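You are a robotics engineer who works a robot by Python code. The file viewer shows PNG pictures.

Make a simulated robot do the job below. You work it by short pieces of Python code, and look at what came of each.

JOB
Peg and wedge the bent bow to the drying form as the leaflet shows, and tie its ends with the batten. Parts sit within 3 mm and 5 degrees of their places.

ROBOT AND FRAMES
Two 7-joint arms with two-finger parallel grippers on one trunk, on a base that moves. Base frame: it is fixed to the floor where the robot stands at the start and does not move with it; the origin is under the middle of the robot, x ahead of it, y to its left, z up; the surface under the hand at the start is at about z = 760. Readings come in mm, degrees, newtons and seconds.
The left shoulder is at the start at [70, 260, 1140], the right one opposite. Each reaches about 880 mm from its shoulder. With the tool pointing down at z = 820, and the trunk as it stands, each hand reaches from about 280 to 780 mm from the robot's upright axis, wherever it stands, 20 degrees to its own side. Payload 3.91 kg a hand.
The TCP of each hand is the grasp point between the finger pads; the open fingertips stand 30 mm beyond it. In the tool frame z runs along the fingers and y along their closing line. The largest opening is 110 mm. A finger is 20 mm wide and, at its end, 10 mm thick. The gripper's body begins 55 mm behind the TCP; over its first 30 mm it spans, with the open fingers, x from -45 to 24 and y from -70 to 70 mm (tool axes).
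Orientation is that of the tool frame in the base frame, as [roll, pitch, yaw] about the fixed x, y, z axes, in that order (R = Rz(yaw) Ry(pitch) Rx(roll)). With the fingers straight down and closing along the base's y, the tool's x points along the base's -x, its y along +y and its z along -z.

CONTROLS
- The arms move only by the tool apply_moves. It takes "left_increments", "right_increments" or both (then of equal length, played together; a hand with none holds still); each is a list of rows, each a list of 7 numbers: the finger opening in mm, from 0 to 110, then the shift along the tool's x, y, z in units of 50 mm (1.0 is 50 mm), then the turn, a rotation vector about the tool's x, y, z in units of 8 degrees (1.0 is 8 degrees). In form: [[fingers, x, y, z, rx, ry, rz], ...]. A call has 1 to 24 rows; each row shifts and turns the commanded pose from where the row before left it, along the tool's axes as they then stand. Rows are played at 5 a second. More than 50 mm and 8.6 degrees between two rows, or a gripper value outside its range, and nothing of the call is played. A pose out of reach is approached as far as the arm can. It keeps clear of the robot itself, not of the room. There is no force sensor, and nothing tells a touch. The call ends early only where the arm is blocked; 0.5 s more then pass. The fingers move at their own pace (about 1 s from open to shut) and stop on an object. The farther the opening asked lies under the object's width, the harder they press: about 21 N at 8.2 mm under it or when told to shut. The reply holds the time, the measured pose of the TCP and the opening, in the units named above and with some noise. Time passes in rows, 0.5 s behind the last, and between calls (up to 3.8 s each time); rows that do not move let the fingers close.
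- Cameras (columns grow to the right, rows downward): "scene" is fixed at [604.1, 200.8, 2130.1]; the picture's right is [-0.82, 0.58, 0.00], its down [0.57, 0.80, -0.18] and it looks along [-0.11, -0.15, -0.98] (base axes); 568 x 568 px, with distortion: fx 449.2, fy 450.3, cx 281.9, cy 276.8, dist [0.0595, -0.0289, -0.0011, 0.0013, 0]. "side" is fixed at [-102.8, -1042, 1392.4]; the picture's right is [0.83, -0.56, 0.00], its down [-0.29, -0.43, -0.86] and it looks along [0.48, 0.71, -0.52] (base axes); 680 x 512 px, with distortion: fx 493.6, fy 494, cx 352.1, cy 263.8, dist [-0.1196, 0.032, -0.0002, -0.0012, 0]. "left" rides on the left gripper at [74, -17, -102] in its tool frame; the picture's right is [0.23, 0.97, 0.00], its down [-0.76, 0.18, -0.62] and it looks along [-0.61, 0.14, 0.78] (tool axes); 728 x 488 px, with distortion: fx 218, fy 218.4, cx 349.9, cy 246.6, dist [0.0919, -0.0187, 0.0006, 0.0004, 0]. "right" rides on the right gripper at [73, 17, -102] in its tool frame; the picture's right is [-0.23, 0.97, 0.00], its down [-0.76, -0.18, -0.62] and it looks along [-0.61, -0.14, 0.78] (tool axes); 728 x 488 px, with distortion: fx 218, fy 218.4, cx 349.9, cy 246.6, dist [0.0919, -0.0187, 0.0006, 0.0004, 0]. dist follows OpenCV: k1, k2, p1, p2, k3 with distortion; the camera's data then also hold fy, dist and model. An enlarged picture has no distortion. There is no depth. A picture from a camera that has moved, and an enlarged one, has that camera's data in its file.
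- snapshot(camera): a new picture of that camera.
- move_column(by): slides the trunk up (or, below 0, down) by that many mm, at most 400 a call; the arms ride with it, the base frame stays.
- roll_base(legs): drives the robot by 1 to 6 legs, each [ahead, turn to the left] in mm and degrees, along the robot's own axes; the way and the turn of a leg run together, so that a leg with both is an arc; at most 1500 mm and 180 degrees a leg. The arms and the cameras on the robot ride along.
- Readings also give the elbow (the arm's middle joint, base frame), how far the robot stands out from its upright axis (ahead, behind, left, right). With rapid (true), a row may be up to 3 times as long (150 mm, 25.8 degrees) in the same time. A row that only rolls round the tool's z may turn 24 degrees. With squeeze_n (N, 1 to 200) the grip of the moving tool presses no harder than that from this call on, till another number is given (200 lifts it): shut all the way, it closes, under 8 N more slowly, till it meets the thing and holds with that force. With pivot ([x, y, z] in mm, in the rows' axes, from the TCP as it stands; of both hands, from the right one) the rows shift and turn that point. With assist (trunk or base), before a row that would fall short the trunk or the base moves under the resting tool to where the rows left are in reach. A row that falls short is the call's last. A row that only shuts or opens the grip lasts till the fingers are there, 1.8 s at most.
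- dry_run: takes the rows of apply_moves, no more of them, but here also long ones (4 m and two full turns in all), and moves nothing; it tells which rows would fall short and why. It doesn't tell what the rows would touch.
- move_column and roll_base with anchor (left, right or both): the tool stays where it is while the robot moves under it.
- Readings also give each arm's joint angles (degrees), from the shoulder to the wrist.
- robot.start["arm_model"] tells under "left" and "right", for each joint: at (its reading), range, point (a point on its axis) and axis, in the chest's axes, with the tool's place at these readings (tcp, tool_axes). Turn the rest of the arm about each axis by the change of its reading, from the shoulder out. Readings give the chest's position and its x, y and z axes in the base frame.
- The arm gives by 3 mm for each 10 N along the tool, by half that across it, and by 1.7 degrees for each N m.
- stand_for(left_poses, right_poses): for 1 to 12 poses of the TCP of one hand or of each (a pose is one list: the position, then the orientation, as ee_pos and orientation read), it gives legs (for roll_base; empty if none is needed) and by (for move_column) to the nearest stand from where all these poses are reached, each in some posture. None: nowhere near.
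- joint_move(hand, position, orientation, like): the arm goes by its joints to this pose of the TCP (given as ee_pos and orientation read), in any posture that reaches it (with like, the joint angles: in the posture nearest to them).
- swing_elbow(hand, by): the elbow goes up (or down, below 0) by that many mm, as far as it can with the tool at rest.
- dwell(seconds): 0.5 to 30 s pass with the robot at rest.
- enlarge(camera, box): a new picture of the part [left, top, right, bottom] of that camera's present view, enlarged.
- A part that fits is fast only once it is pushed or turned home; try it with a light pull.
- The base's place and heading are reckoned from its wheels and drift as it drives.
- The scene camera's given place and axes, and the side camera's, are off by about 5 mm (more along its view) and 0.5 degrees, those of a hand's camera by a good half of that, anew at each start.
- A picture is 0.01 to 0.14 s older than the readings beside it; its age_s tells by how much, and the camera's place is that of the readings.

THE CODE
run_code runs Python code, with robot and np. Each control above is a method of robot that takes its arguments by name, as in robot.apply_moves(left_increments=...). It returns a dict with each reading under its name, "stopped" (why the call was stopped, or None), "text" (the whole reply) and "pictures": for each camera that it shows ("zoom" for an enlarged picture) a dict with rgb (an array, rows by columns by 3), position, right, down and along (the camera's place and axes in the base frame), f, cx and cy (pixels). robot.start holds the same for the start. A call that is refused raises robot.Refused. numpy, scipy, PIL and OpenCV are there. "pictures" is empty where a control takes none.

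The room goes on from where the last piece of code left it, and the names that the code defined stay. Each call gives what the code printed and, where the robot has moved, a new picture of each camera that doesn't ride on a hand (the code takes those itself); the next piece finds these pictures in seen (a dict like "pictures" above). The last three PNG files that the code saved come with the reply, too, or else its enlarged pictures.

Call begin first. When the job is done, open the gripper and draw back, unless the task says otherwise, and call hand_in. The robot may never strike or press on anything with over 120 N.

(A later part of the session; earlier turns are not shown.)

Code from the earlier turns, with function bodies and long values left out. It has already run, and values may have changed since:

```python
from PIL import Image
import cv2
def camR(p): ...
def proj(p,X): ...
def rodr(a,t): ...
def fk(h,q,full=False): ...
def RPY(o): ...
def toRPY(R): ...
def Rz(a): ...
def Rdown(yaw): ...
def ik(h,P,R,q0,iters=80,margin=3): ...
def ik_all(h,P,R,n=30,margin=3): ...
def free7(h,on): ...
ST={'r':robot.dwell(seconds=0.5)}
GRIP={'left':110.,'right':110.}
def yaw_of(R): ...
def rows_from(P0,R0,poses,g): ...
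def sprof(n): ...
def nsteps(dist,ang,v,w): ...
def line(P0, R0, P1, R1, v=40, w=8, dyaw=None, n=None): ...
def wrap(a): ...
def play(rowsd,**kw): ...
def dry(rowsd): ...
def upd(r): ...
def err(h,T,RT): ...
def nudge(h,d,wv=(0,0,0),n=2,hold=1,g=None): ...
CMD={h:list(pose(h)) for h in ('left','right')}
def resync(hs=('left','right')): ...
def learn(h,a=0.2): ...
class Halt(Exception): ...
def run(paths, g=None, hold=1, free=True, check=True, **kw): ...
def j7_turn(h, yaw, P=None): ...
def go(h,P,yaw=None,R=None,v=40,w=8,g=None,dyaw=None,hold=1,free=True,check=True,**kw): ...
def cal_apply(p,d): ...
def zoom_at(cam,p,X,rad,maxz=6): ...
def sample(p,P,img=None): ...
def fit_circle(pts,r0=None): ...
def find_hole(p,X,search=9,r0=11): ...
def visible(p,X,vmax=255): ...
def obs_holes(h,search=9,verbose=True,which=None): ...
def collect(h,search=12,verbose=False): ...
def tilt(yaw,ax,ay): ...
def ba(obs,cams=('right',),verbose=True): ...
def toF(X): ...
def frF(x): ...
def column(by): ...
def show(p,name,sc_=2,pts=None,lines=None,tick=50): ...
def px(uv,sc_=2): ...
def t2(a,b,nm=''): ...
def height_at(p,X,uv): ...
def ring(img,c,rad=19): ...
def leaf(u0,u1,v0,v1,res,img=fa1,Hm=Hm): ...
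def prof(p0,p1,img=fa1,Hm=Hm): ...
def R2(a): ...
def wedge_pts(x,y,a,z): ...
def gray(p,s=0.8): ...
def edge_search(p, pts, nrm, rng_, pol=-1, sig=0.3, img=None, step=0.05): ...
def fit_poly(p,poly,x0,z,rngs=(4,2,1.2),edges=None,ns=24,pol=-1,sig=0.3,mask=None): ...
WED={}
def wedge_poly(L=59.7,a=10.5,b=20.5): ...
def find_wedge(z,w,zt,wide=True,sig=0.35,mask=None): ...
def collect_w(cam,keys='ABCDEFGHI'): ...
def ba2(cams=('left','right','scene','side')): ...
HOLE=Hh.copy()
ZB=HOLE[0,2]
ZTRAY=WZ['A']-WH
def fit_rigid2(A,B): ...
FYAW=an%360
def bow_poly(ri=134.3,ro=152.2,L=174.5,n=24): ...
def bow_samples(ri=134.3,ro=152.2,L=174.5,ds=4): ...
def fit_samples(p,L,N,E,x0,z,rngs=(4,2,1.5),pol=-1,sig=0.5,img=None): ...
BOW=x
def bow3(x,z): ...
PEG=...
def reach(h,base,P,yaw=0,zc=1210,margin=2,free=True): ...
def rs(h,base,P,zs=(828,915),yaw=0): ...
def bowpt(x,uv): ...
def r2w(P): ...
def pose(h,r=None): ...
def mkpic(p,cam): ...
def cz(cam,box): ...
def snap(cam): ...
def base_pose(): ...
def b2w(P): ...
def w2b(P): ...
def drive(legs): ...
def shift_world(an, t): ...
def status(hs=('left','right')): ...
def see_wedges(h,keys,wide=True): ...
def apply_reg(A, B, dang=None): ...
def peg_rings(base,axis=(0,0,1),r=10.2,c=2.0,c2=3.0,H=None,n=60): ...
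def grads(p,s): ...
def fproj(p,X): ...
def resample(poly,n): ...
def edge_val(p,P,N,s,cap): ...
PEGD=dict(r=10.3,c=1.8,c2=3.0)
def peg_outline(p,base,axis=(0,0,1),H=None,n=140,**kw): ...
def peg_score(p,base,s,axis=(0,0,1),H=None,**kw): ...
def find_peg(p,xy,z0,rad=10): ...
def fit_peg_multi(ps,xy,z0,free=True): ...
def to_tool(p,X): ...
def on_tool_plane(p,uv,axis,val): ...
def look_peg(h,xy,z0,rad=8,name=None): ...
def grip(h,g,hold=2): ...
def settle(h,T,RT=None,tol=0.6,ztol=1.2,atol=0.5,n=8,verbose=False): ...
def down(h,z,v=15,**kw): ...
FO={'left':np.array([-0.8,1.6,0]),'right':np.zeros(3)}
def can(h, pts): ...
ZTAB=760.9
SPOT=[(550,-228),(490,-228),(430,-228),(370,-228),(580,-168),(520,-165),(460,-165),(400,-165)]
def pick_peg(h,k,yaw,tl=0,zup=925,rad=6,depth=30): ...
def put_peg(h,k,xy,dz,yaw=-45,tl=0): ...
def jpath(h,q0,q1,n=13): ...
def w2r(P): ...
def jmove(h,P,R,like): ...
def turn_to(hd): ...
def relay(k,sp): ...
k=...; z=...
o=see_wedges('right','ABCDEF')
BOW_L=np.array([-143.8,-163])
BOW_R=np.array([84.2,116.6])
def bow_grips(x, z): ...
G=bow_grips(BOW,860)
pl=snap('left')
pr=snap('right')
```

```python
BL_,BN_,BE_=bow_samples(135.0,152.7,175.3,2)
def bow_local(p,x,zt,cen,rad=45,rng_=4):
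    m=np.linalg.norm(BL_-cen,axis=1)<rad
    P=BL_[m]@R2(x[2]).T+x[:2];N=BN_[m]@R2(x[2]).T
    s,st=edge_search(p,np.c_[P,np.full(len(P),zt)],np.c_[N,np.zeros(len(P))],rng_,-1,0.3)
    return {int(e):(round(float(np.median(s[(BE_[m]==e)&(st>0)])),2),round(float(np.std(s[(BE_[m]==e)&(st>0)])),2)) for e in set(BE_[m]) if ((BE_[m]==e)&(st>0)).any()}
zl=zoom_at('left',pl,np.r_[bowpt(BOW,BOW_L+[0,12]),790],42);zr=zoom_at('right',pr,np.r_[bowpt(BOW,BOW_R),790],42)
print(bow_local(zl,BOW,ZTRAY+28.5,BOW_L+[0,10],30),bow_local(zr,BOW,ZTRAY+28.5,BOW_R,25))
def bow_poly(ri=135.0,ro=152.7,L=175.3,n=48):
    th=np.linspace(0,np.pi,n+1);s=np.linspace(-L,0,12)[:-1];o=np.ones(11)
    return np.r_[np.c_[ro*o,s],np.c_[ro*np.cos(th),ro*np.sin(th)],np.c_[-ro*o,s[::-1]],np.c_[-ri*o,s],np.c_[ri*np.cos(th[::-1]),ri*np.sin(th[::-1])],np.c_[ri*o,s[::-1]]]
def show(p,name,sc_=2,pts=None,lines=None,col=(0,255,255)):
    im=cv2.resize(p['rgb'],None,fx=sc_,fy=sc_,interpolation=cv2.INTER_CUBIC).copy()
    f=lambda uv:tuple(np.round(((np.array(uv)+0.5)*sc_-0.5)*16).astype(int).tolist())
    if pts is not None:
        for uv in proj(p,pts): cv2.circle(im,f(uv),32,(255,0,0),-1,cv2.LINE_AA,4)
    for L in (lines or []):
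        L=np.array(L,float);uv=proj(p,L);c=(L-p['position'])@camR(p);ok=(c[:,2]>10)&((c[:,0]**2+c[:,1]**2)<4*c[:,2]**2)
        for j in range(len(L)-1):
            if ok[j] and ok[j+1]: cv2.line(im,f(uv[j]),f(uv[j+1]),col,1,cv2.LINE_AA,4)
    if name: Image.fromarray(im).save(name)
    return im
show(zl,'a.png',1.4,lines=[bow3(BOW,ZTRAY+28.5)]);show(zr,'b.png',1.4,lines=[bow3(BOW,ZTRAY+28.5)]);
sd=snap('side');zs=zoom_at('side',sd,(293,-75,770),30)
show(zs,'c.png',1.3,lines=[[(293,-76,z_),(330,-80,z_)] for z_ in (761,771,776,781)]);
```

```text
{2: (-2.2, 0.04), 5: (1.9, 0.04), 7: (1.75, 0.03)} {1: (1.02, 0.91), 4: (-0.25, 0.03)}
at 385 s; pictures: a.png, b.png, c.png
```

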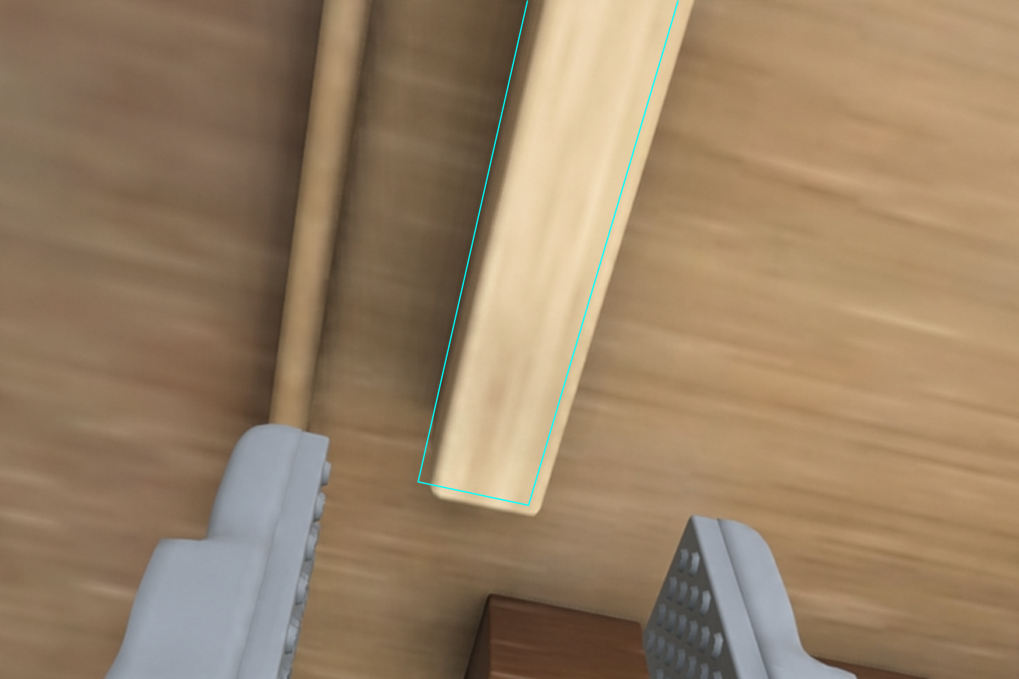

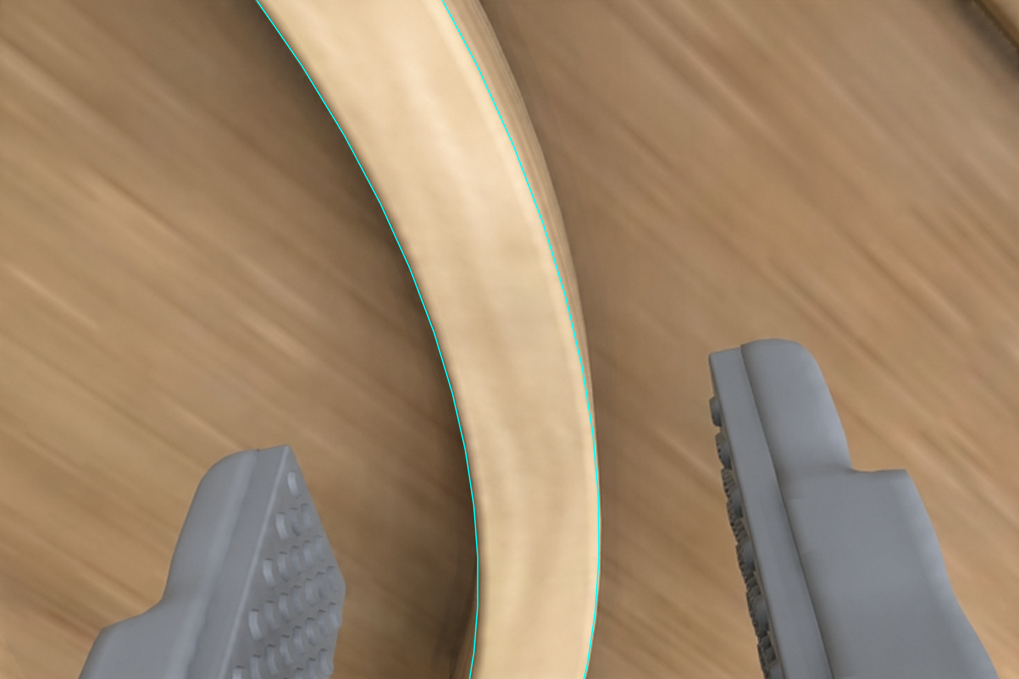

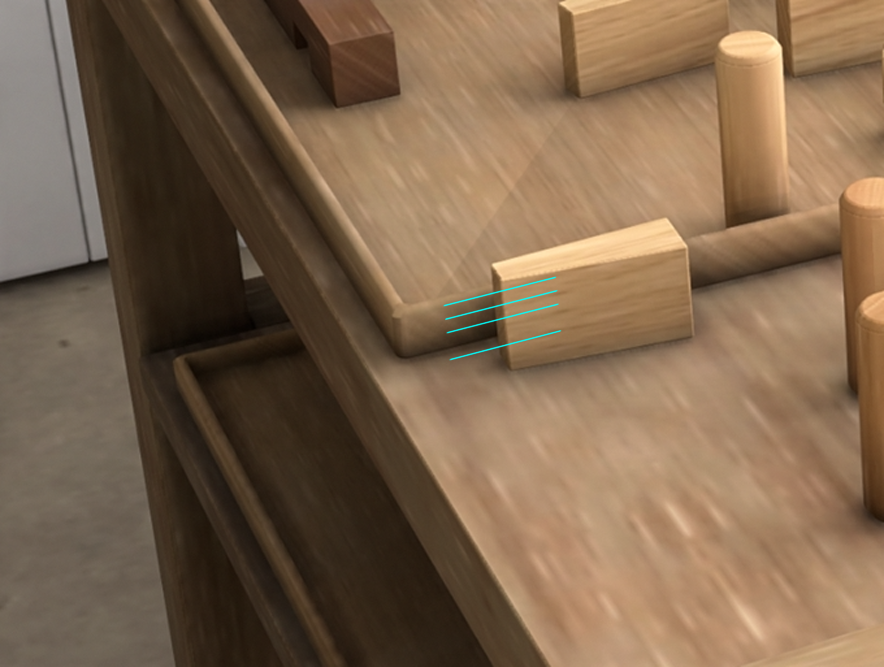

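```python
print(on_tool_plane(zr,px([(288,445),(710,354)],1.4),2,30),on_tool_plane(zl,px([(329,437),(693,516)],1.4),2,30))
G=bow_grips(BOW,807)
TL_=G['left'][0]+np.r_[R2(BOW[2])@np.array([2.05,-1.0]),0]-G['left'][1]@FO['left']*np.array([1,1,0])
TR_=G['right'][0]+np.r_[R2(BOW[2]+54.2)@np.array([0.4,0]),0]
go('left',TL_+[0,0,28],R=G['left'][1],v=15,g=30);go('right',TR_+[0,0,28],R=G['right'][1],v=15,g=30)
print(settle('left',TL_+[0,0,28],G['left'][1],0.8,n=4),settle('right',TR_+[0,0,28],G['right'][1],0.8,n=4))
for h,T in (('left',TL_),('right',TR_)):
    down(h,CMD[h][0][2]-28,v=8);print(settle(h,T,G[h][1],0.8,n=4))
status()
pl=snap('left');pr=snap('right')
zl=zoom_at('left',pl,np.r_[bowpt(BOW,BOW_L+[0,12]),790],42);zr=zoom_at('right',pr,np.r_[bowpt(BOW,BOW_R),790],42)
show(zl,'a.png',1.2,lines=[bow3(BOW,ZTRAY+28.5)]);show(zr,'b.png',1.2,lines=[bow3(BOW,ZTRAY+28.5)]);
```

```text
[[ 10.56 -22.69  30.  ]
 [ 10.75  23.22  30.  ]] [[  8.85 -20.21  30.  ]
 [  8.74  26.49  30.  ]]
(array([ 0.74, -0.33,  0.7 ]), array([-0.41, -0.04,  0.03])) (array([0.42, 0.03, 2.2 ]), array([-0.  ,  0.14, -0.27]))
(array([ 0.14, -0.24,  1.2 ]), array([-0.1 ,  0.01,  0.13]))
(array([0.22, 0.33, 0.9 ]), array([-0.  , -0.  , -0.27]))
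left [450.   457.69 805.8 ] [-179.9     0.     -8.03] w 29.9 q [90.6, 17.5, -120.8, 91.5, -59.5, -0.2, -42.1]
right [696.09 193.01 806.1 ] [180.     0.    46.57] w 30.0 q [85.5, -3.5, -137.7, 33.7, -54.9, 34.5, -68.3]
base [  2.73 137.89  17.92] chest z 1203.6 t 400.0
at 400 s; pictures: scene, side, a.png, b.png
```

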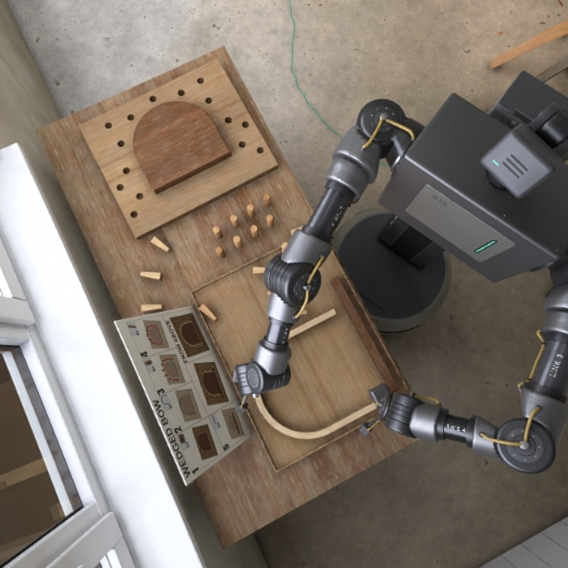

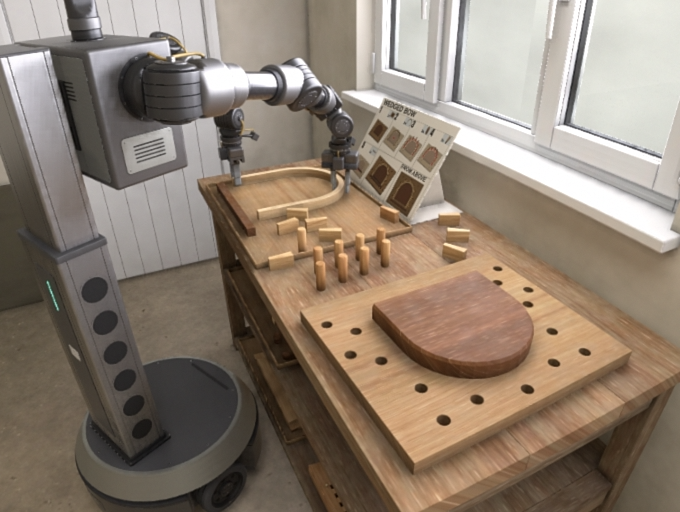

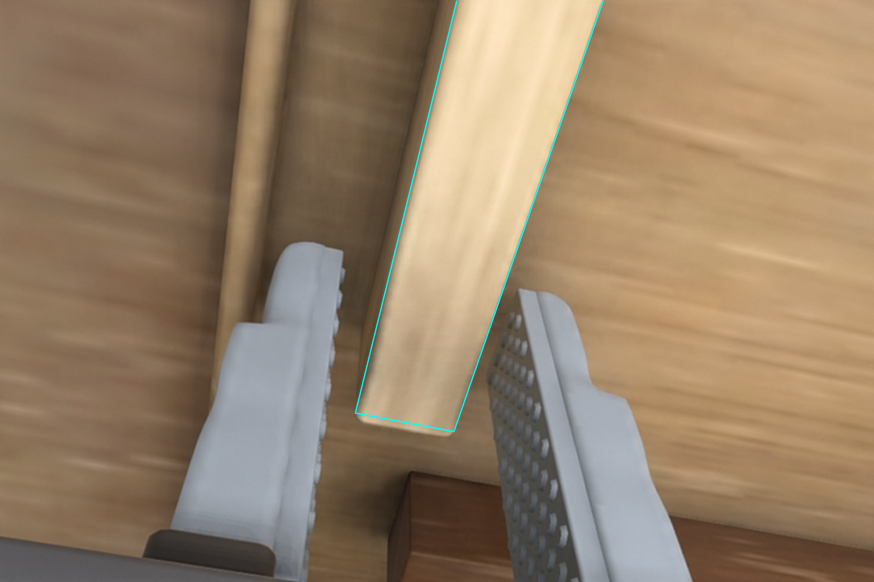

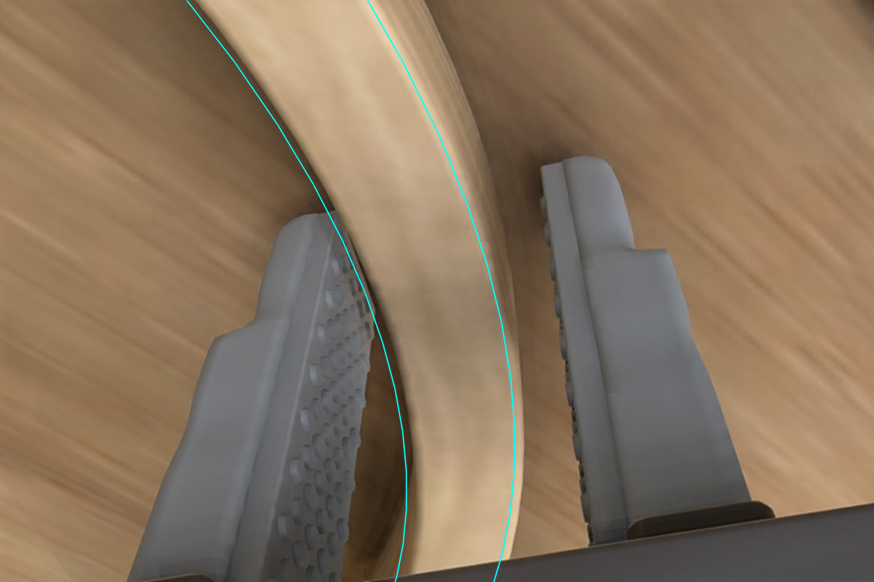

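```python
def grip2(g,hold=2):
    for h in GRIP: GRIP[h]=float(g)
    play({h:[[float(g),0,0,0,0,0,0]]*hold for h in GRIP});return [ST['r'][h+'_gripper_width'] for h in GRIP]
print(grip2(6));status()
GRAB={h:pose(h) for h in GRIP}
def both(d=(0,0,0),rot=0,cen=None,v=20,w=2.5,**kw):
    d=np.array(d,float);cen=(CMD['left'][0]+CMD['right'][0])/2 if cen is None else np.array(cen,float)
    n=nsteps(np.linalg.norm(d),abs(rot),v,w)
    paths={h:[(cen+d*s+Rz(rot*s)@(CMD[h][0]-cen),Rz(rot*s)@CMD[h][1]) for s in sprof(n)] for h in GRIP}
    kw.setdefault('free',False)
    return run(paths,**kw)
both((0,0,15),v=4);status()
upd(robot.dwell(seconds=1.0))
sd=snap('side');zs=zoom_at('side',sd,(560,290,800),200)
show(zs,'a.png',1.8,lines=[bow3(BOW,ZTRAY+29+15),bow3(BOW,ZTRAY+15)]);
```

```text
[17.8, 18.0]
left [450.11 457.49 805.9 ] [180.     0.    -8.03] w 17.8 q [90.6, 17.5, -120.8, 91.5, -59.5, -0.2, -42.2]
right [696.09 193.61 806.9 ] [180.     0.    46.47] w 18.0 q [85.5, -3.6, -137.7, 33.6, -55.0, 34.6, -68.2]
base [  2.53 137.89  17.92] chest z 1203.6 t 401.2
left [450.79 458.99 821.6 ] [180.     0.1   -7.93] w 17.8 q [92.1, 18.1, -120.0, 92.9, -60.6, 0.6, -41.3]
right [695.49 193.   820.5 ] [-179.9     0.1    46.57] w 18.0 q [87.4, -2.5, -136.0, 36.5, -56.3, 33.4, -68.1]
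base [  3.12 137.99  17.92] chest z 1203.6 t 402.7
at 404 s; pictures: scene, side, a.png
```

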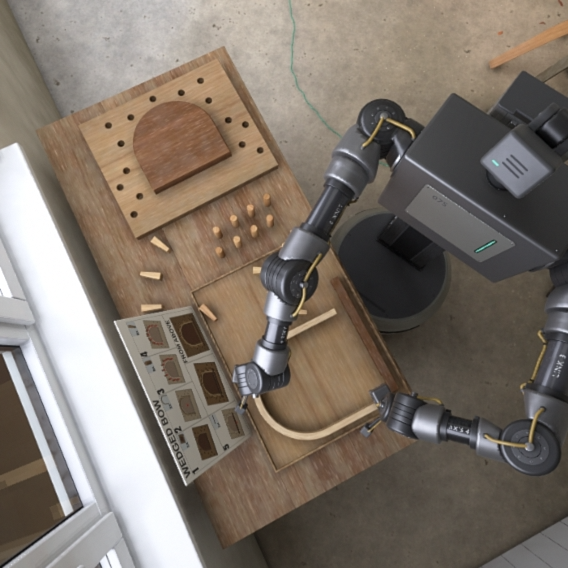

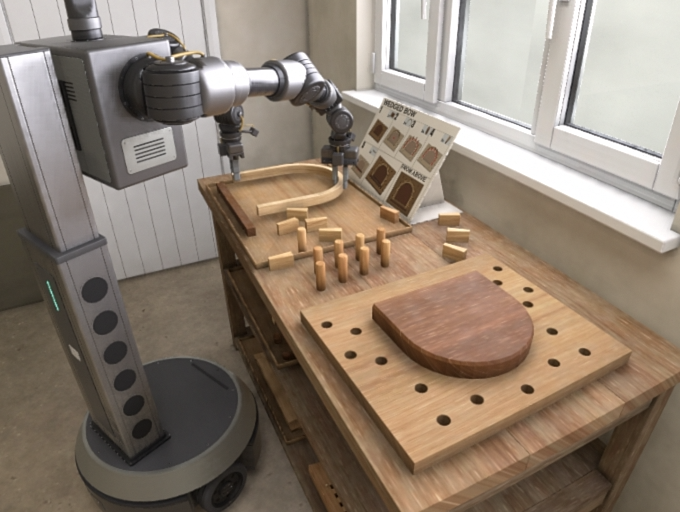

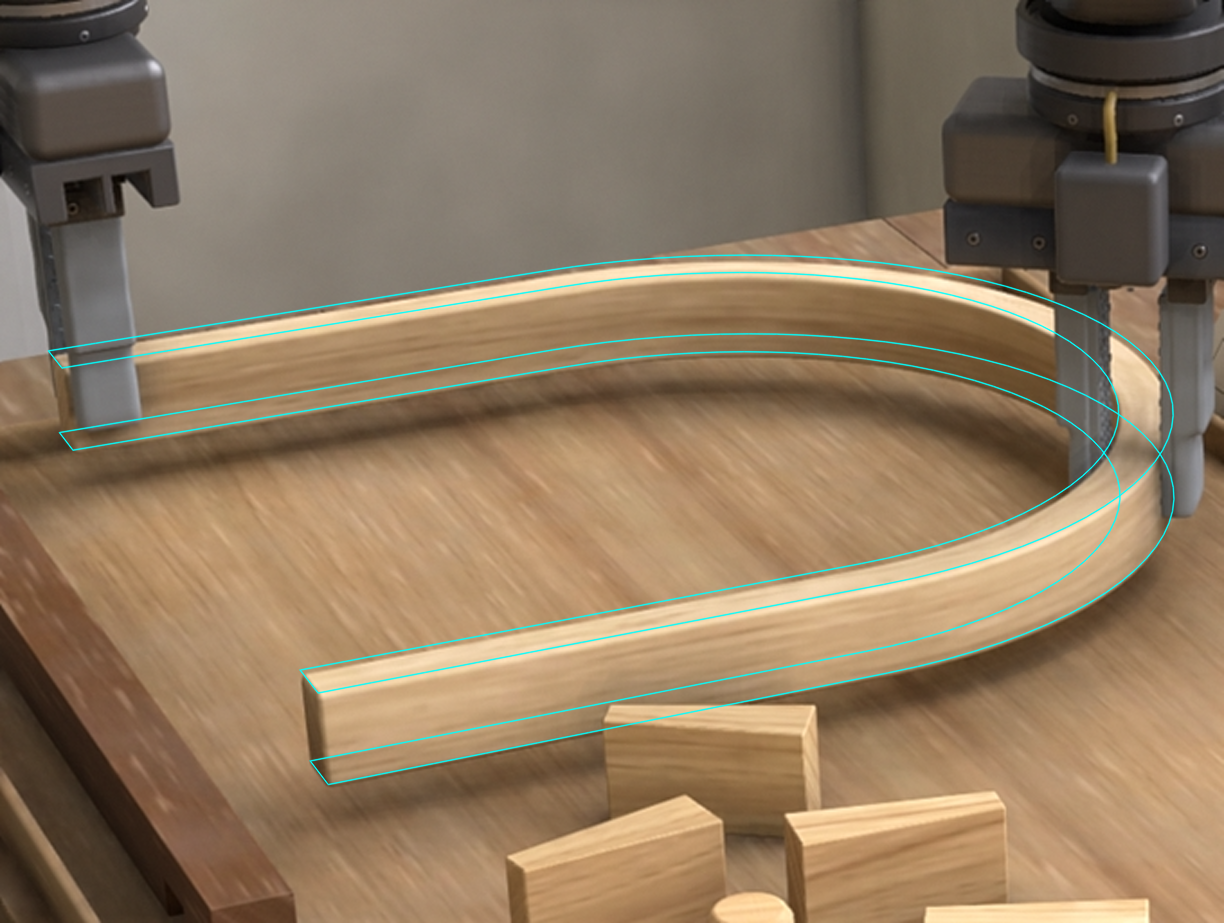

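```python
both((0,0,100),v=20)
b=base_pose();both(np.r_[R2(b[2])@np.array([-40,0]),0],v=15)
status();print(ST['r']['stands out'])
drive([(-70,0)])
b=base_pose();tgt=np.array([-74,-181.]);d=tgt-b[:2];hd=np.degrees(np.arctan2(d[1],d[0]));print(hd,np.linalg.norm(d))
CMDB={h:None for h in GRIP}
drive([(0,hd-b[2]),(np.linalg.norm(d),0)]);status()
```

```text
left [413.01 444.68 922.3 ] [-179.8     0.     -7.63] w 17.8 q [103.6, 21.9, -115.4, 109.9, -66.9, 5.2, -29.3]
right [659.1 179.8 921.1] [180.     0.    46.47] w 18.0 q [98.7, 9.4, -117.6, 63.2, -70.0, 19.2, -63.4]
base [  2.73 137.59  17.92] chest z 1204.1 t 406.6
[734.0, 284.0, 447.0, 378.0]
base [-63.39 115.14  17.91] [-66.0, 119.8, 17.4]
-92.05206278890205 296.331311040949
base [ -65.66 -179.99  -89.75] [-67.8, -180.3, -90.3]
left [ 102.94 -663.41  921.  ] [-180.      0.   -115.43] w 17.8 q [103.6, 22.0, -115.4, 109.9, -66.8, 5.1, -29.5]
right [-223.71 -816.81  920.7 ] [-179.9    -0.1   -61.03] w 18.0 q [98.7, 9.5, -117.5, 63.4, -70.0, 19.2, -63.3]
base [ -65.66 -179.99  -89.75] chest z 1204.7 t 416.3
at 416 s; pictures: scene, side
```

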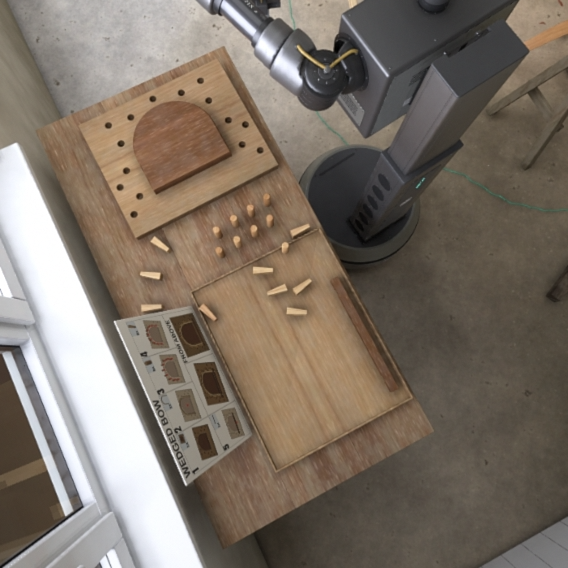

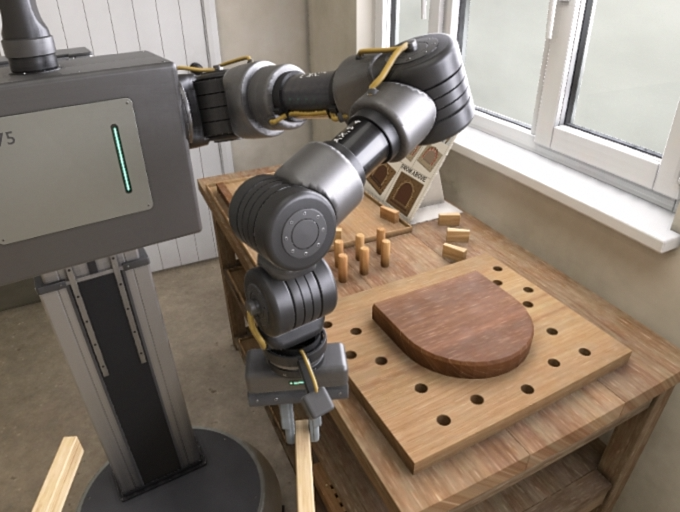

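```python
drive([(0,54.5),(55,0)]);status()
pl=snap('left');pr=snap('right')
th=np.linspace(0,2*np.pi,25);hl=[X+np.c_[11.3*np.cos(th),11.3*np.sin(th),0*th] for X in HOLE]
show(pl,'a.png',1.5,lines=hl);show(pr,'b.png',1.5,lines=hl);
```

```text
base [ -19.49 -212.41  -35.73] [-22.7, -213.1, -36.3]
left [ 469.56 -361.68  921.4 ] [180.     0.   -61.23] w 17.8 q [103.5, 22.0, -115.3, 110.0, -66.9, 5.1, -29.4]
right [ 402.07 -714.95  919.4 ] [-179.9     0.     -7.13] w 18.0 q [98.7, 9.4, -117.5, 63.3, -70.0, 19.3, -63.4]
base [ -19.49 -212.41  -35.73] chest z 1205.5 t 420.9
at 421 s; pictures: scene, side, a.png, b.png
```

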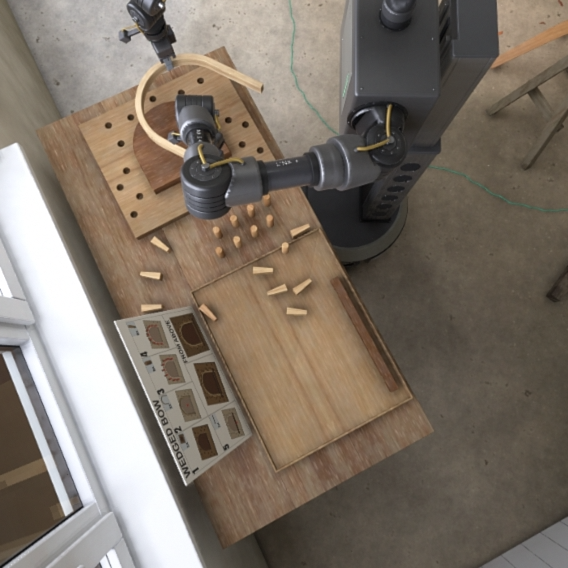

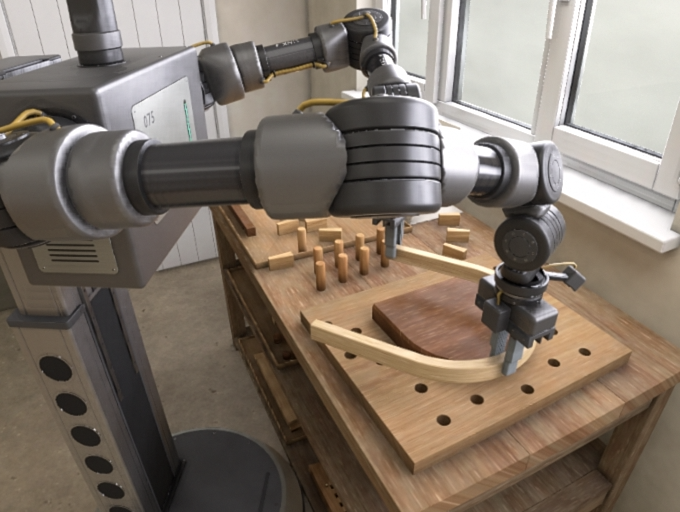

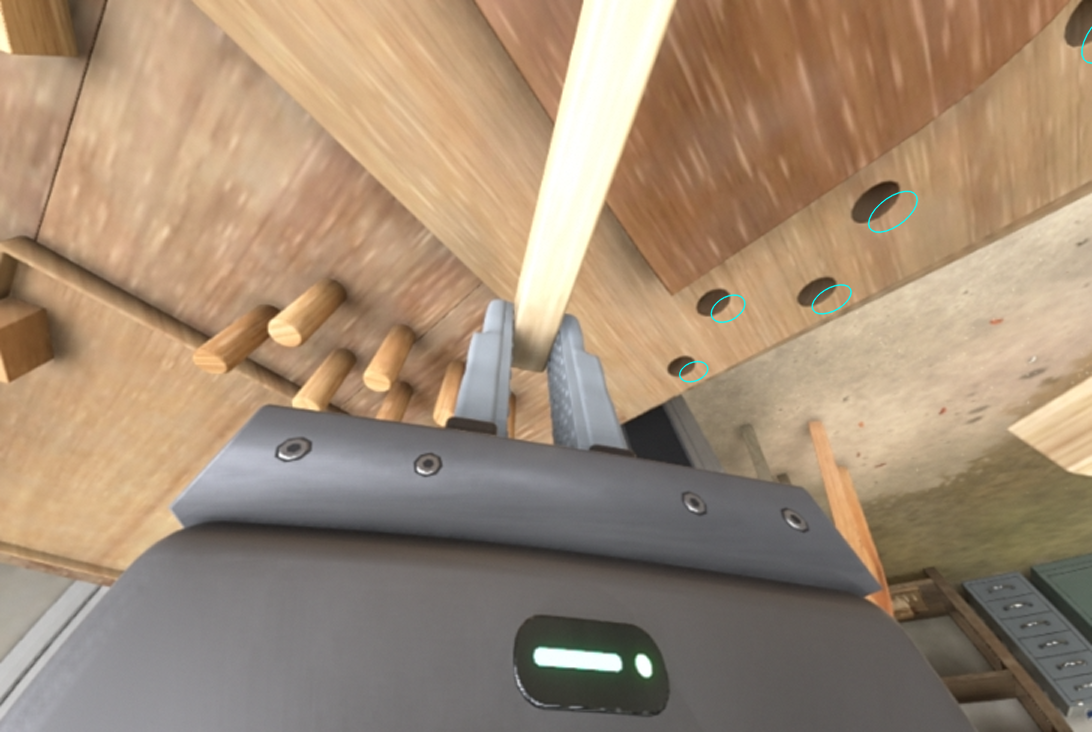

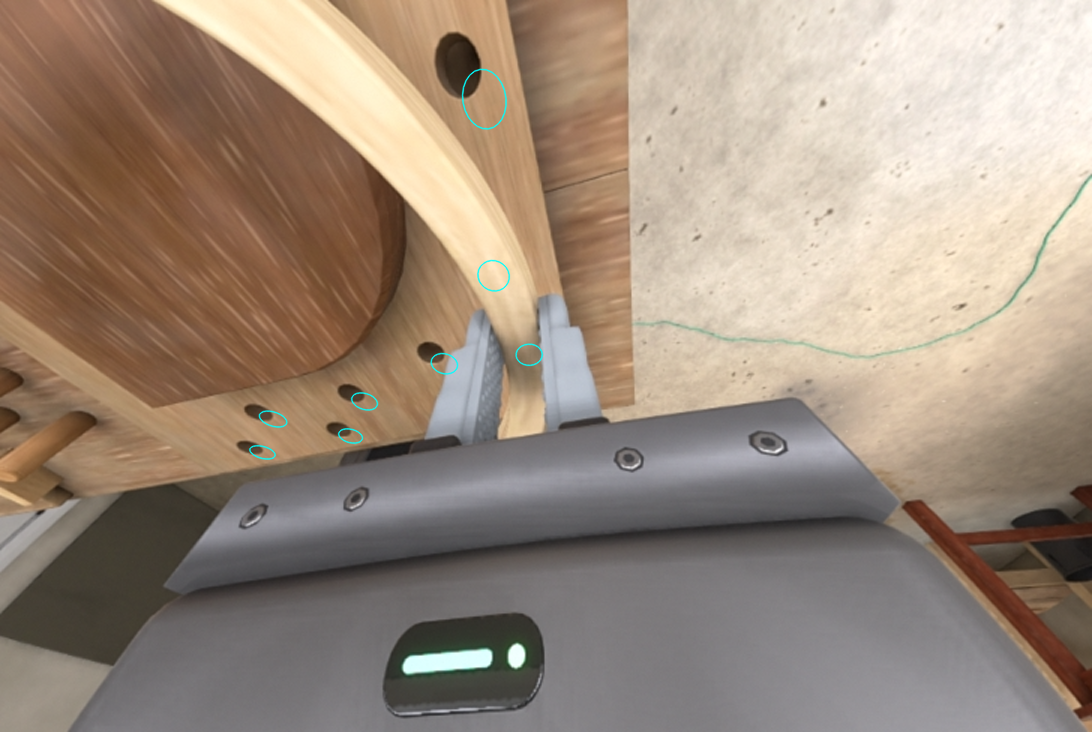

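```python
def see_holes(h,search=6,which=None,vmax=255):
    p=snap(h);out={}
    for i,X in enumerate(HOLE):
        if which is not None and i not in which: continue
        if not visible(p,X,vmax): continue
        z=zoom_at(h,p,X,20+search);f=find_hole(z,X,search)
        if f is None: continue
        ok=f[2]<0.22 and f[3]>0.8 and 10.8<f[1]<11.9 and f[4]>0.3
        if ok: out[i]=f[0]
    return out
def reg_holes(hs,search=6,which=None,rot=True):
    A=[];B=[]
    for h in hs:
        o=see_holes(h,search,which);print(h,{i:(o[i]-HOLE[i])[:2].round(1).tolist() for i in o})
        A+=[o[i][:2] for i in o];B+=[HOLE[i][:2] for i in o]
    if len(A)==0: raise Halt('no holes')
    apply_reg(A,B,dang=None if (rot and len(A)>=3) else 0.0)
reg_holes(('left','right'),22)
def bow_from_hands(P):
    # bow pose from the two grip points, as they were at the grab
    A=np.array([GRAB[h][0][:2] for h in ('left','right')]);B=np.array([P[h][:2] for h in ('left','right')])
    an,t,e=fit_rigid2(A,B);return np.r_[R2(an)@BOW[:2]+t,BOW[2]+an]
def both_to(xt,dz=0,**kw):
    x=bow_from_hands({h:CMD[h][0] for h in GRIP});return both(np.r_[xt[:2]-x[:2],dz],wrap(xt[2]-x[2]),np.r_[x[:2],0],**kw)
BT=np.r_[frF((0,26,0))[:2],FYAW]
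print(bow_from_hands({h:pose(h)[0] for h in GRIP}),BT)
both_to(BT,v=15,w=2);status()
upd(robot.dwell(seconds=0.5));reg_holes(('left','right'),5)
print(bow_from_hands({h:pose(h)[0] for h in GRIP}),BT)
```

```text
left {0: [12.2, 4.4], 1: [13.2, 4.6], 9: [12.2, 3.7], 10: [13.2, 4.1]}
right {2: [13.9, 4.6], 4: [15.1, 7.0]}
reg -0.59 [-13.33  -4.72] res [0.28 0.13 0.71 0.35 0.34 0.83] DR [-5.79 -2.78 -0.12]
[ 406.91 -578.29 -152.29] [ 493.4  -567.54  173.8 ]
left [ 651.44 -420.14  921.9 ] [-179.9     0.    -95.72] w 17.8 q [99.3, 10.8, -128.4, 52.2, -65.0, 29.0, -104.5]
right [ 397.31 -675.51  919.5 ] [-179.7    -0.1   -41.62] w 18.0 q [98.0, 6.7, -114.9, 66.7, -70.5, 16.7, -23.5]
base [ -30.63 -213.62  -36.32] chest z 1208.5 t 425.2
left {8: [-0.4, 1.2], 9: [2.6, -1.2], 14: [-0.3, 1.4]}
right {3: [0.3, -1.3], 4: [0.1, -0.8], 11: [0.7, -1.7]}
reg -0.19 [-0.52  0.38] res [1.11 2.7  1.   0.85 0.99 0.77] DR [-4.5  -0.82 -0.3 ]
[ 492.16 -567.93 -185.94] [ 493.4  -567.54  173.8 ]
at 426 s; pictures: scene, side, 827_zoom.png, 828_zoom.png, 829_zoom.png
```

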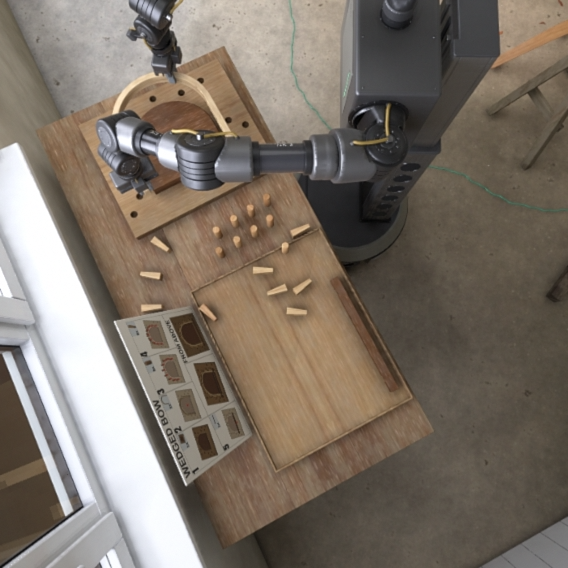

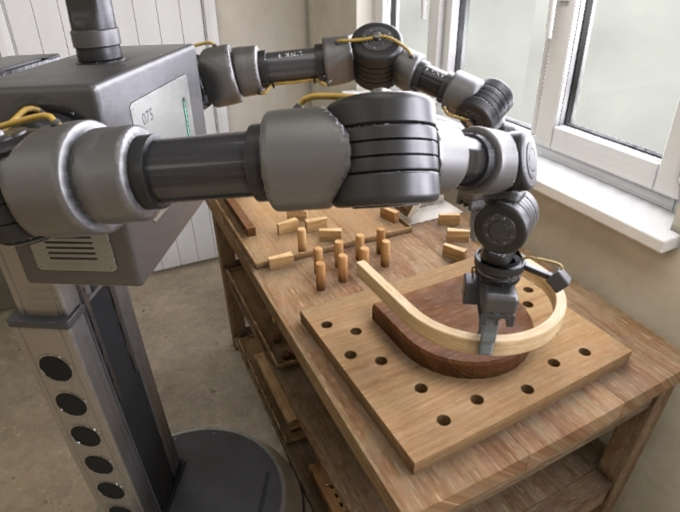

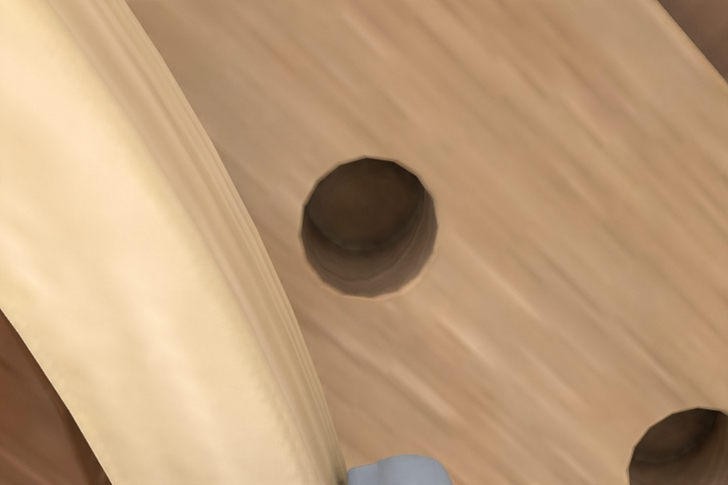

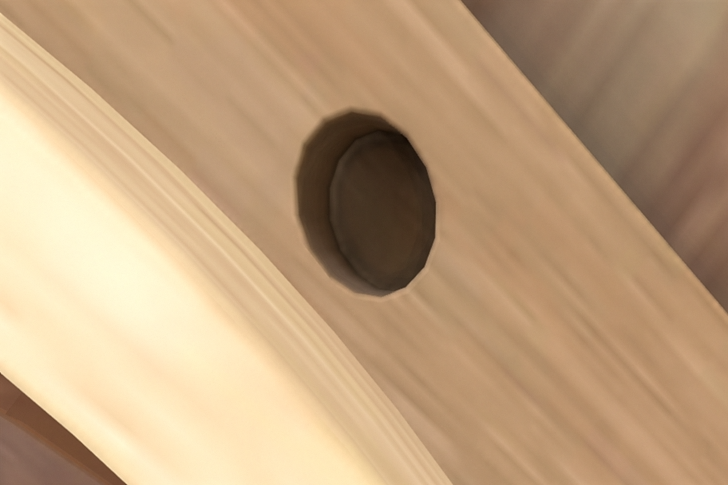

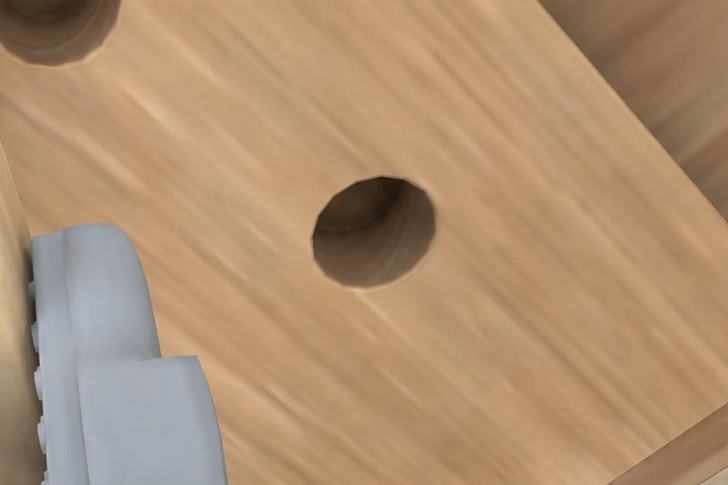

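```python
BDZ={h:GRAB[h][0][2]-ZTRAY for h in GRIP};print(BDZ)
def bow_z(): return {h:round(pose(h)[0][2]-BDZ[h]-ZB,1) for h in GRIP}
zb=np.mean(list(bow_z().values()))
both_to(BT,42-zb,v=10);upd(robot.dwell(seconds=0.5));print(bow_z())
x=bow_from_hands({h:pose(h)[0] for h in GRIP});print(x,toF(np.r_[x[:2],ZB]),wrap(x[2]-FYAW))
def form3(r,z): 
    th=np.linspace(0,np.pi,49);s=np.linspace(-114,0,12)[:-1];o=np.ones(11)
    q=np.r_[np.c_[r*o,s],np.c_[r*np.cos(th),r*np.sin(th)],np.c_[-r*o,s[::-1]],np.c_[np.linspace(-r,r,20),np.full(20,-114)]];return frF(np.c_[q,np.full(len(q),z)])
def bowviews(x,zb,names=('a.png','b.png','c.png')):
    L=[bow3(x,ZB+zb+28.5),bow3(x,ZB+zb+0.5),form3(130,36)]
    sd=snap('side');zs=zoom_at('side',sd,frF((135,-70,40)),115);show(zs,names[0],1.6,lines=L)
    sc=snap('scene');zc=zoom_at('scene',sc,frF((0,0,40)),200);show(zc,names[1],2,lines=L)
    pl=snap('left');zl=zoom_at('left',pl,frF((-140,-95,45)),60);show(zl,names[2],1.5,lines=L)
    return zs,zc,zl
V=bowviews(x,np.mean(list(bow_z().values())))
```

```text
{'left': np.float64(39.105948521594314), 'right': np.float64(40.105948521594314)}
{'left': np.float64(42.6), 'right': np.float64(40.8)}
[ 494.04 -568.83 -185.97] [-0.78 27.21  0.  ] 0.23212389038428682
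at 428 s; pictures: scene, side, a.png, b.png, c.png
```

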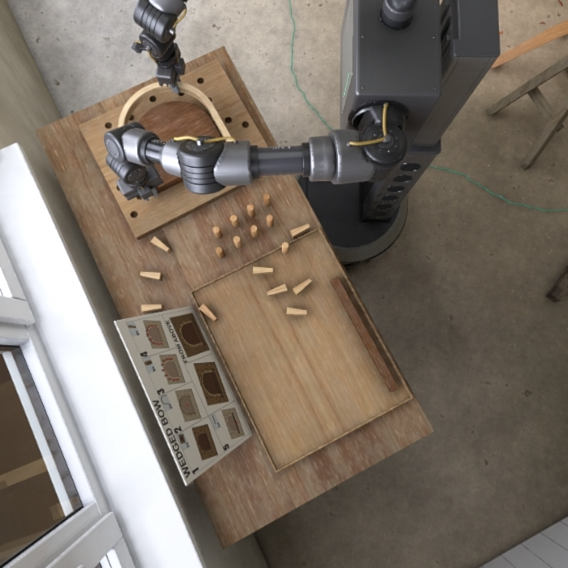

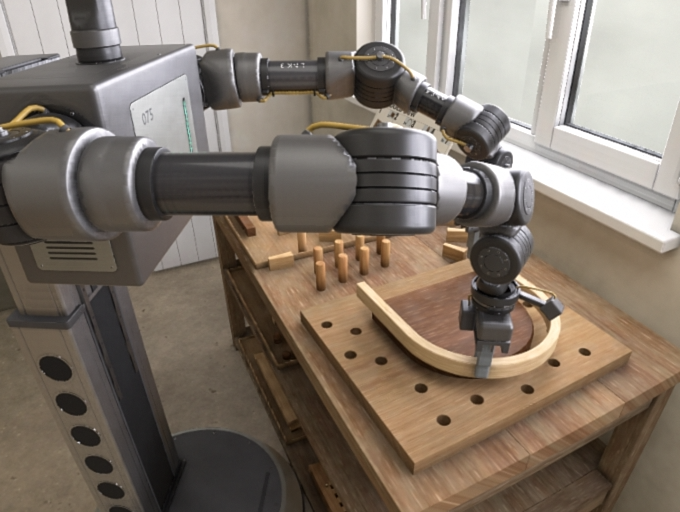

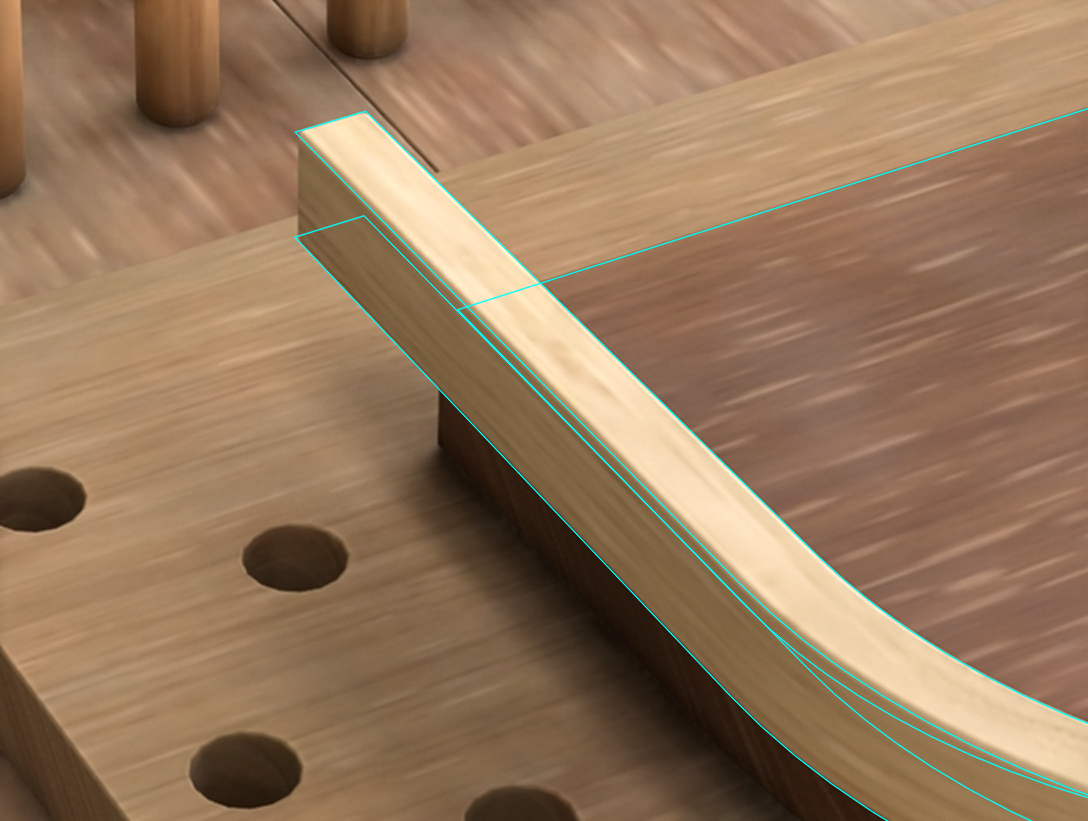

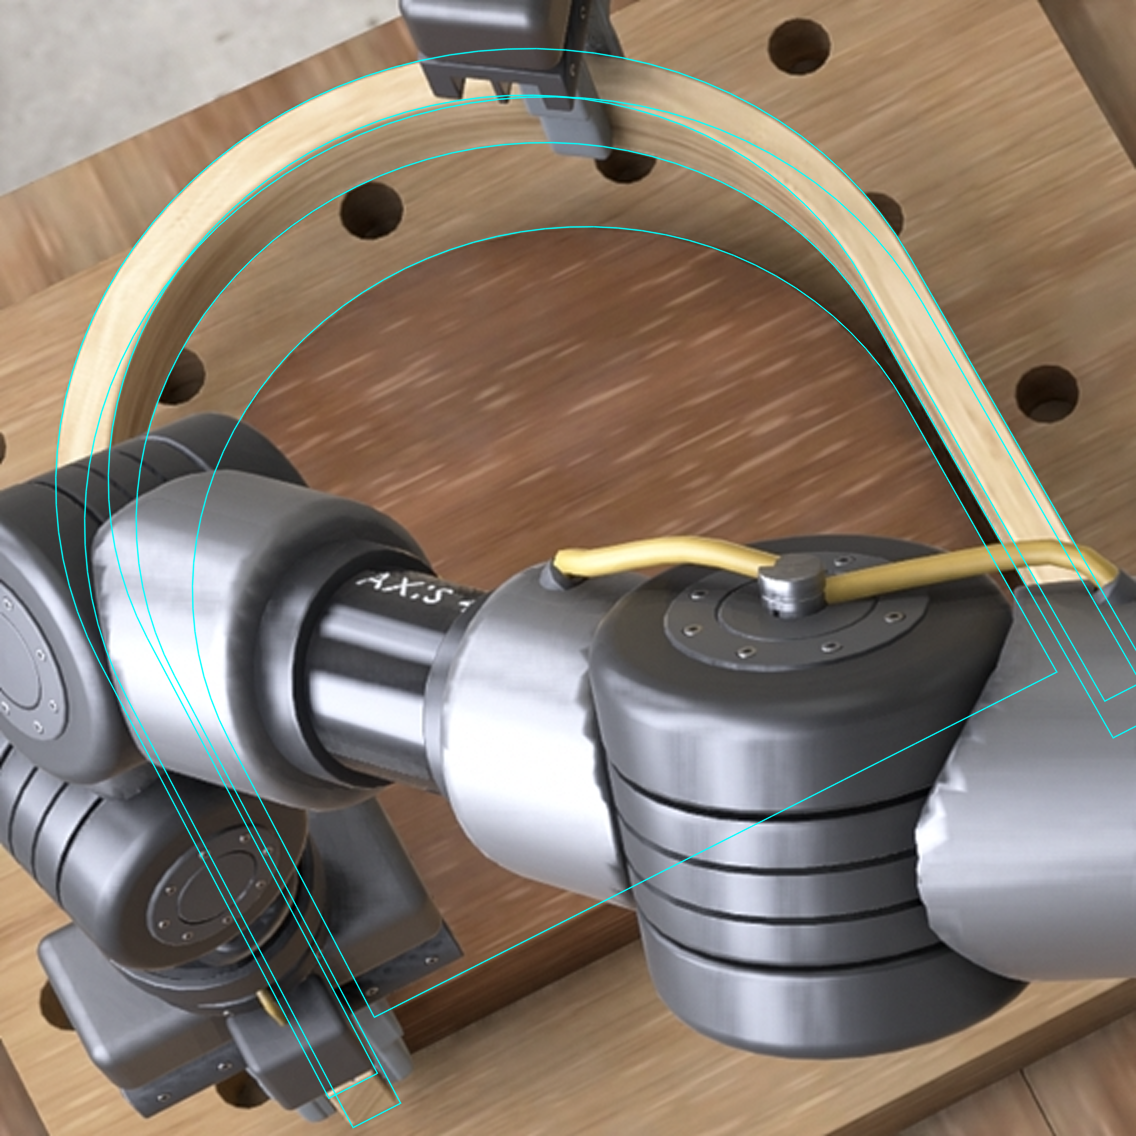

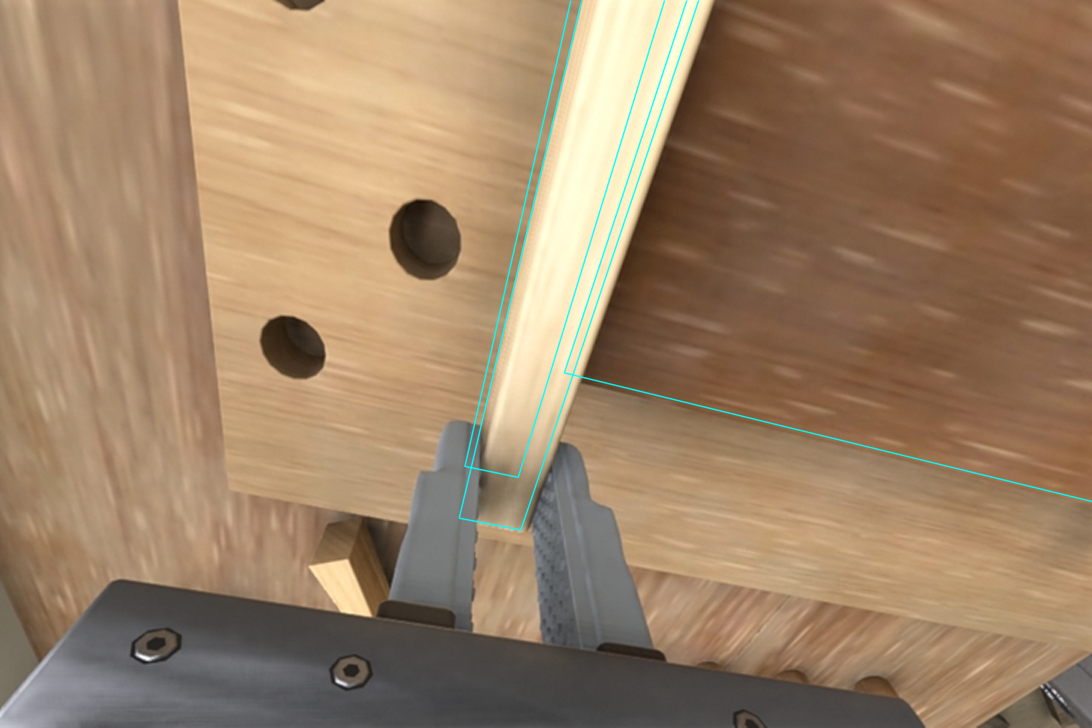

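```python
def bow_state():
    x=bow_from_hands({h:pose(h)[0] for h in GRIP});f=toF(np.r_[x[:2],ZB]);return x,np.r_[f[:2],wrap(x[2]-FYAW)]
def bow_step(dz,k=0.6,v=4):
    x,f=bow_state();both(np.r_[k*(BT[:2]-x[:2]),dz],k*wrap(BT[2]-x[2]),np.r_[x[:2],0],v=v,hold=2)
    print(bow_state()[1],bow_z(),{h:round(pose(h)[0][2]-CMD[h][0][2],1) for h in GRIP})
bow_step(-4)
for dz in (-8,-8,-9,-8):
    bow_step(dz,0.5)
    if max(pose(h)[0][2]-CMD[h][0][2] for h in GRIP)>3: break
V=bowviews(bow_state()[0],np.mean(list(bow_z().values())))
```

```text
[ 0.73 25.43 -0.09] {'left': np.float64(38.0), 'right': np.float64(36.4)} {'left': np.float64(-1.2), 'right': np.float64(0.2)}
[ 0.06 25.52 -0.07] {'left': np.float64(31.6), 'right': np.float64(28.0)} {'left': np.float64(0.4), 'right': np.float64(-0.2)}
[-0.66 25.8   0.03] {'left': np.float64(22.6), 'right': np.float64(20.0)} {'left': np.float64(-0.6), 'right': np.float64(-0.2)}
[ 0.88 26.5  -0.26] {'left': np.float64(13.9), 'right': np.float64(11.1)} {'left': np.float64(-0.3), 'right': np.float64(-0.1)}
[-1.25 25.59  0.47] {'left': np.float64(5.4), 'right': np.float64(2.7)} {'left': np.float64(-0.8), 'right': np.float64(-0.5)}
at 433 s; pictures: scene, side, a.png, b.png, c.png
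```

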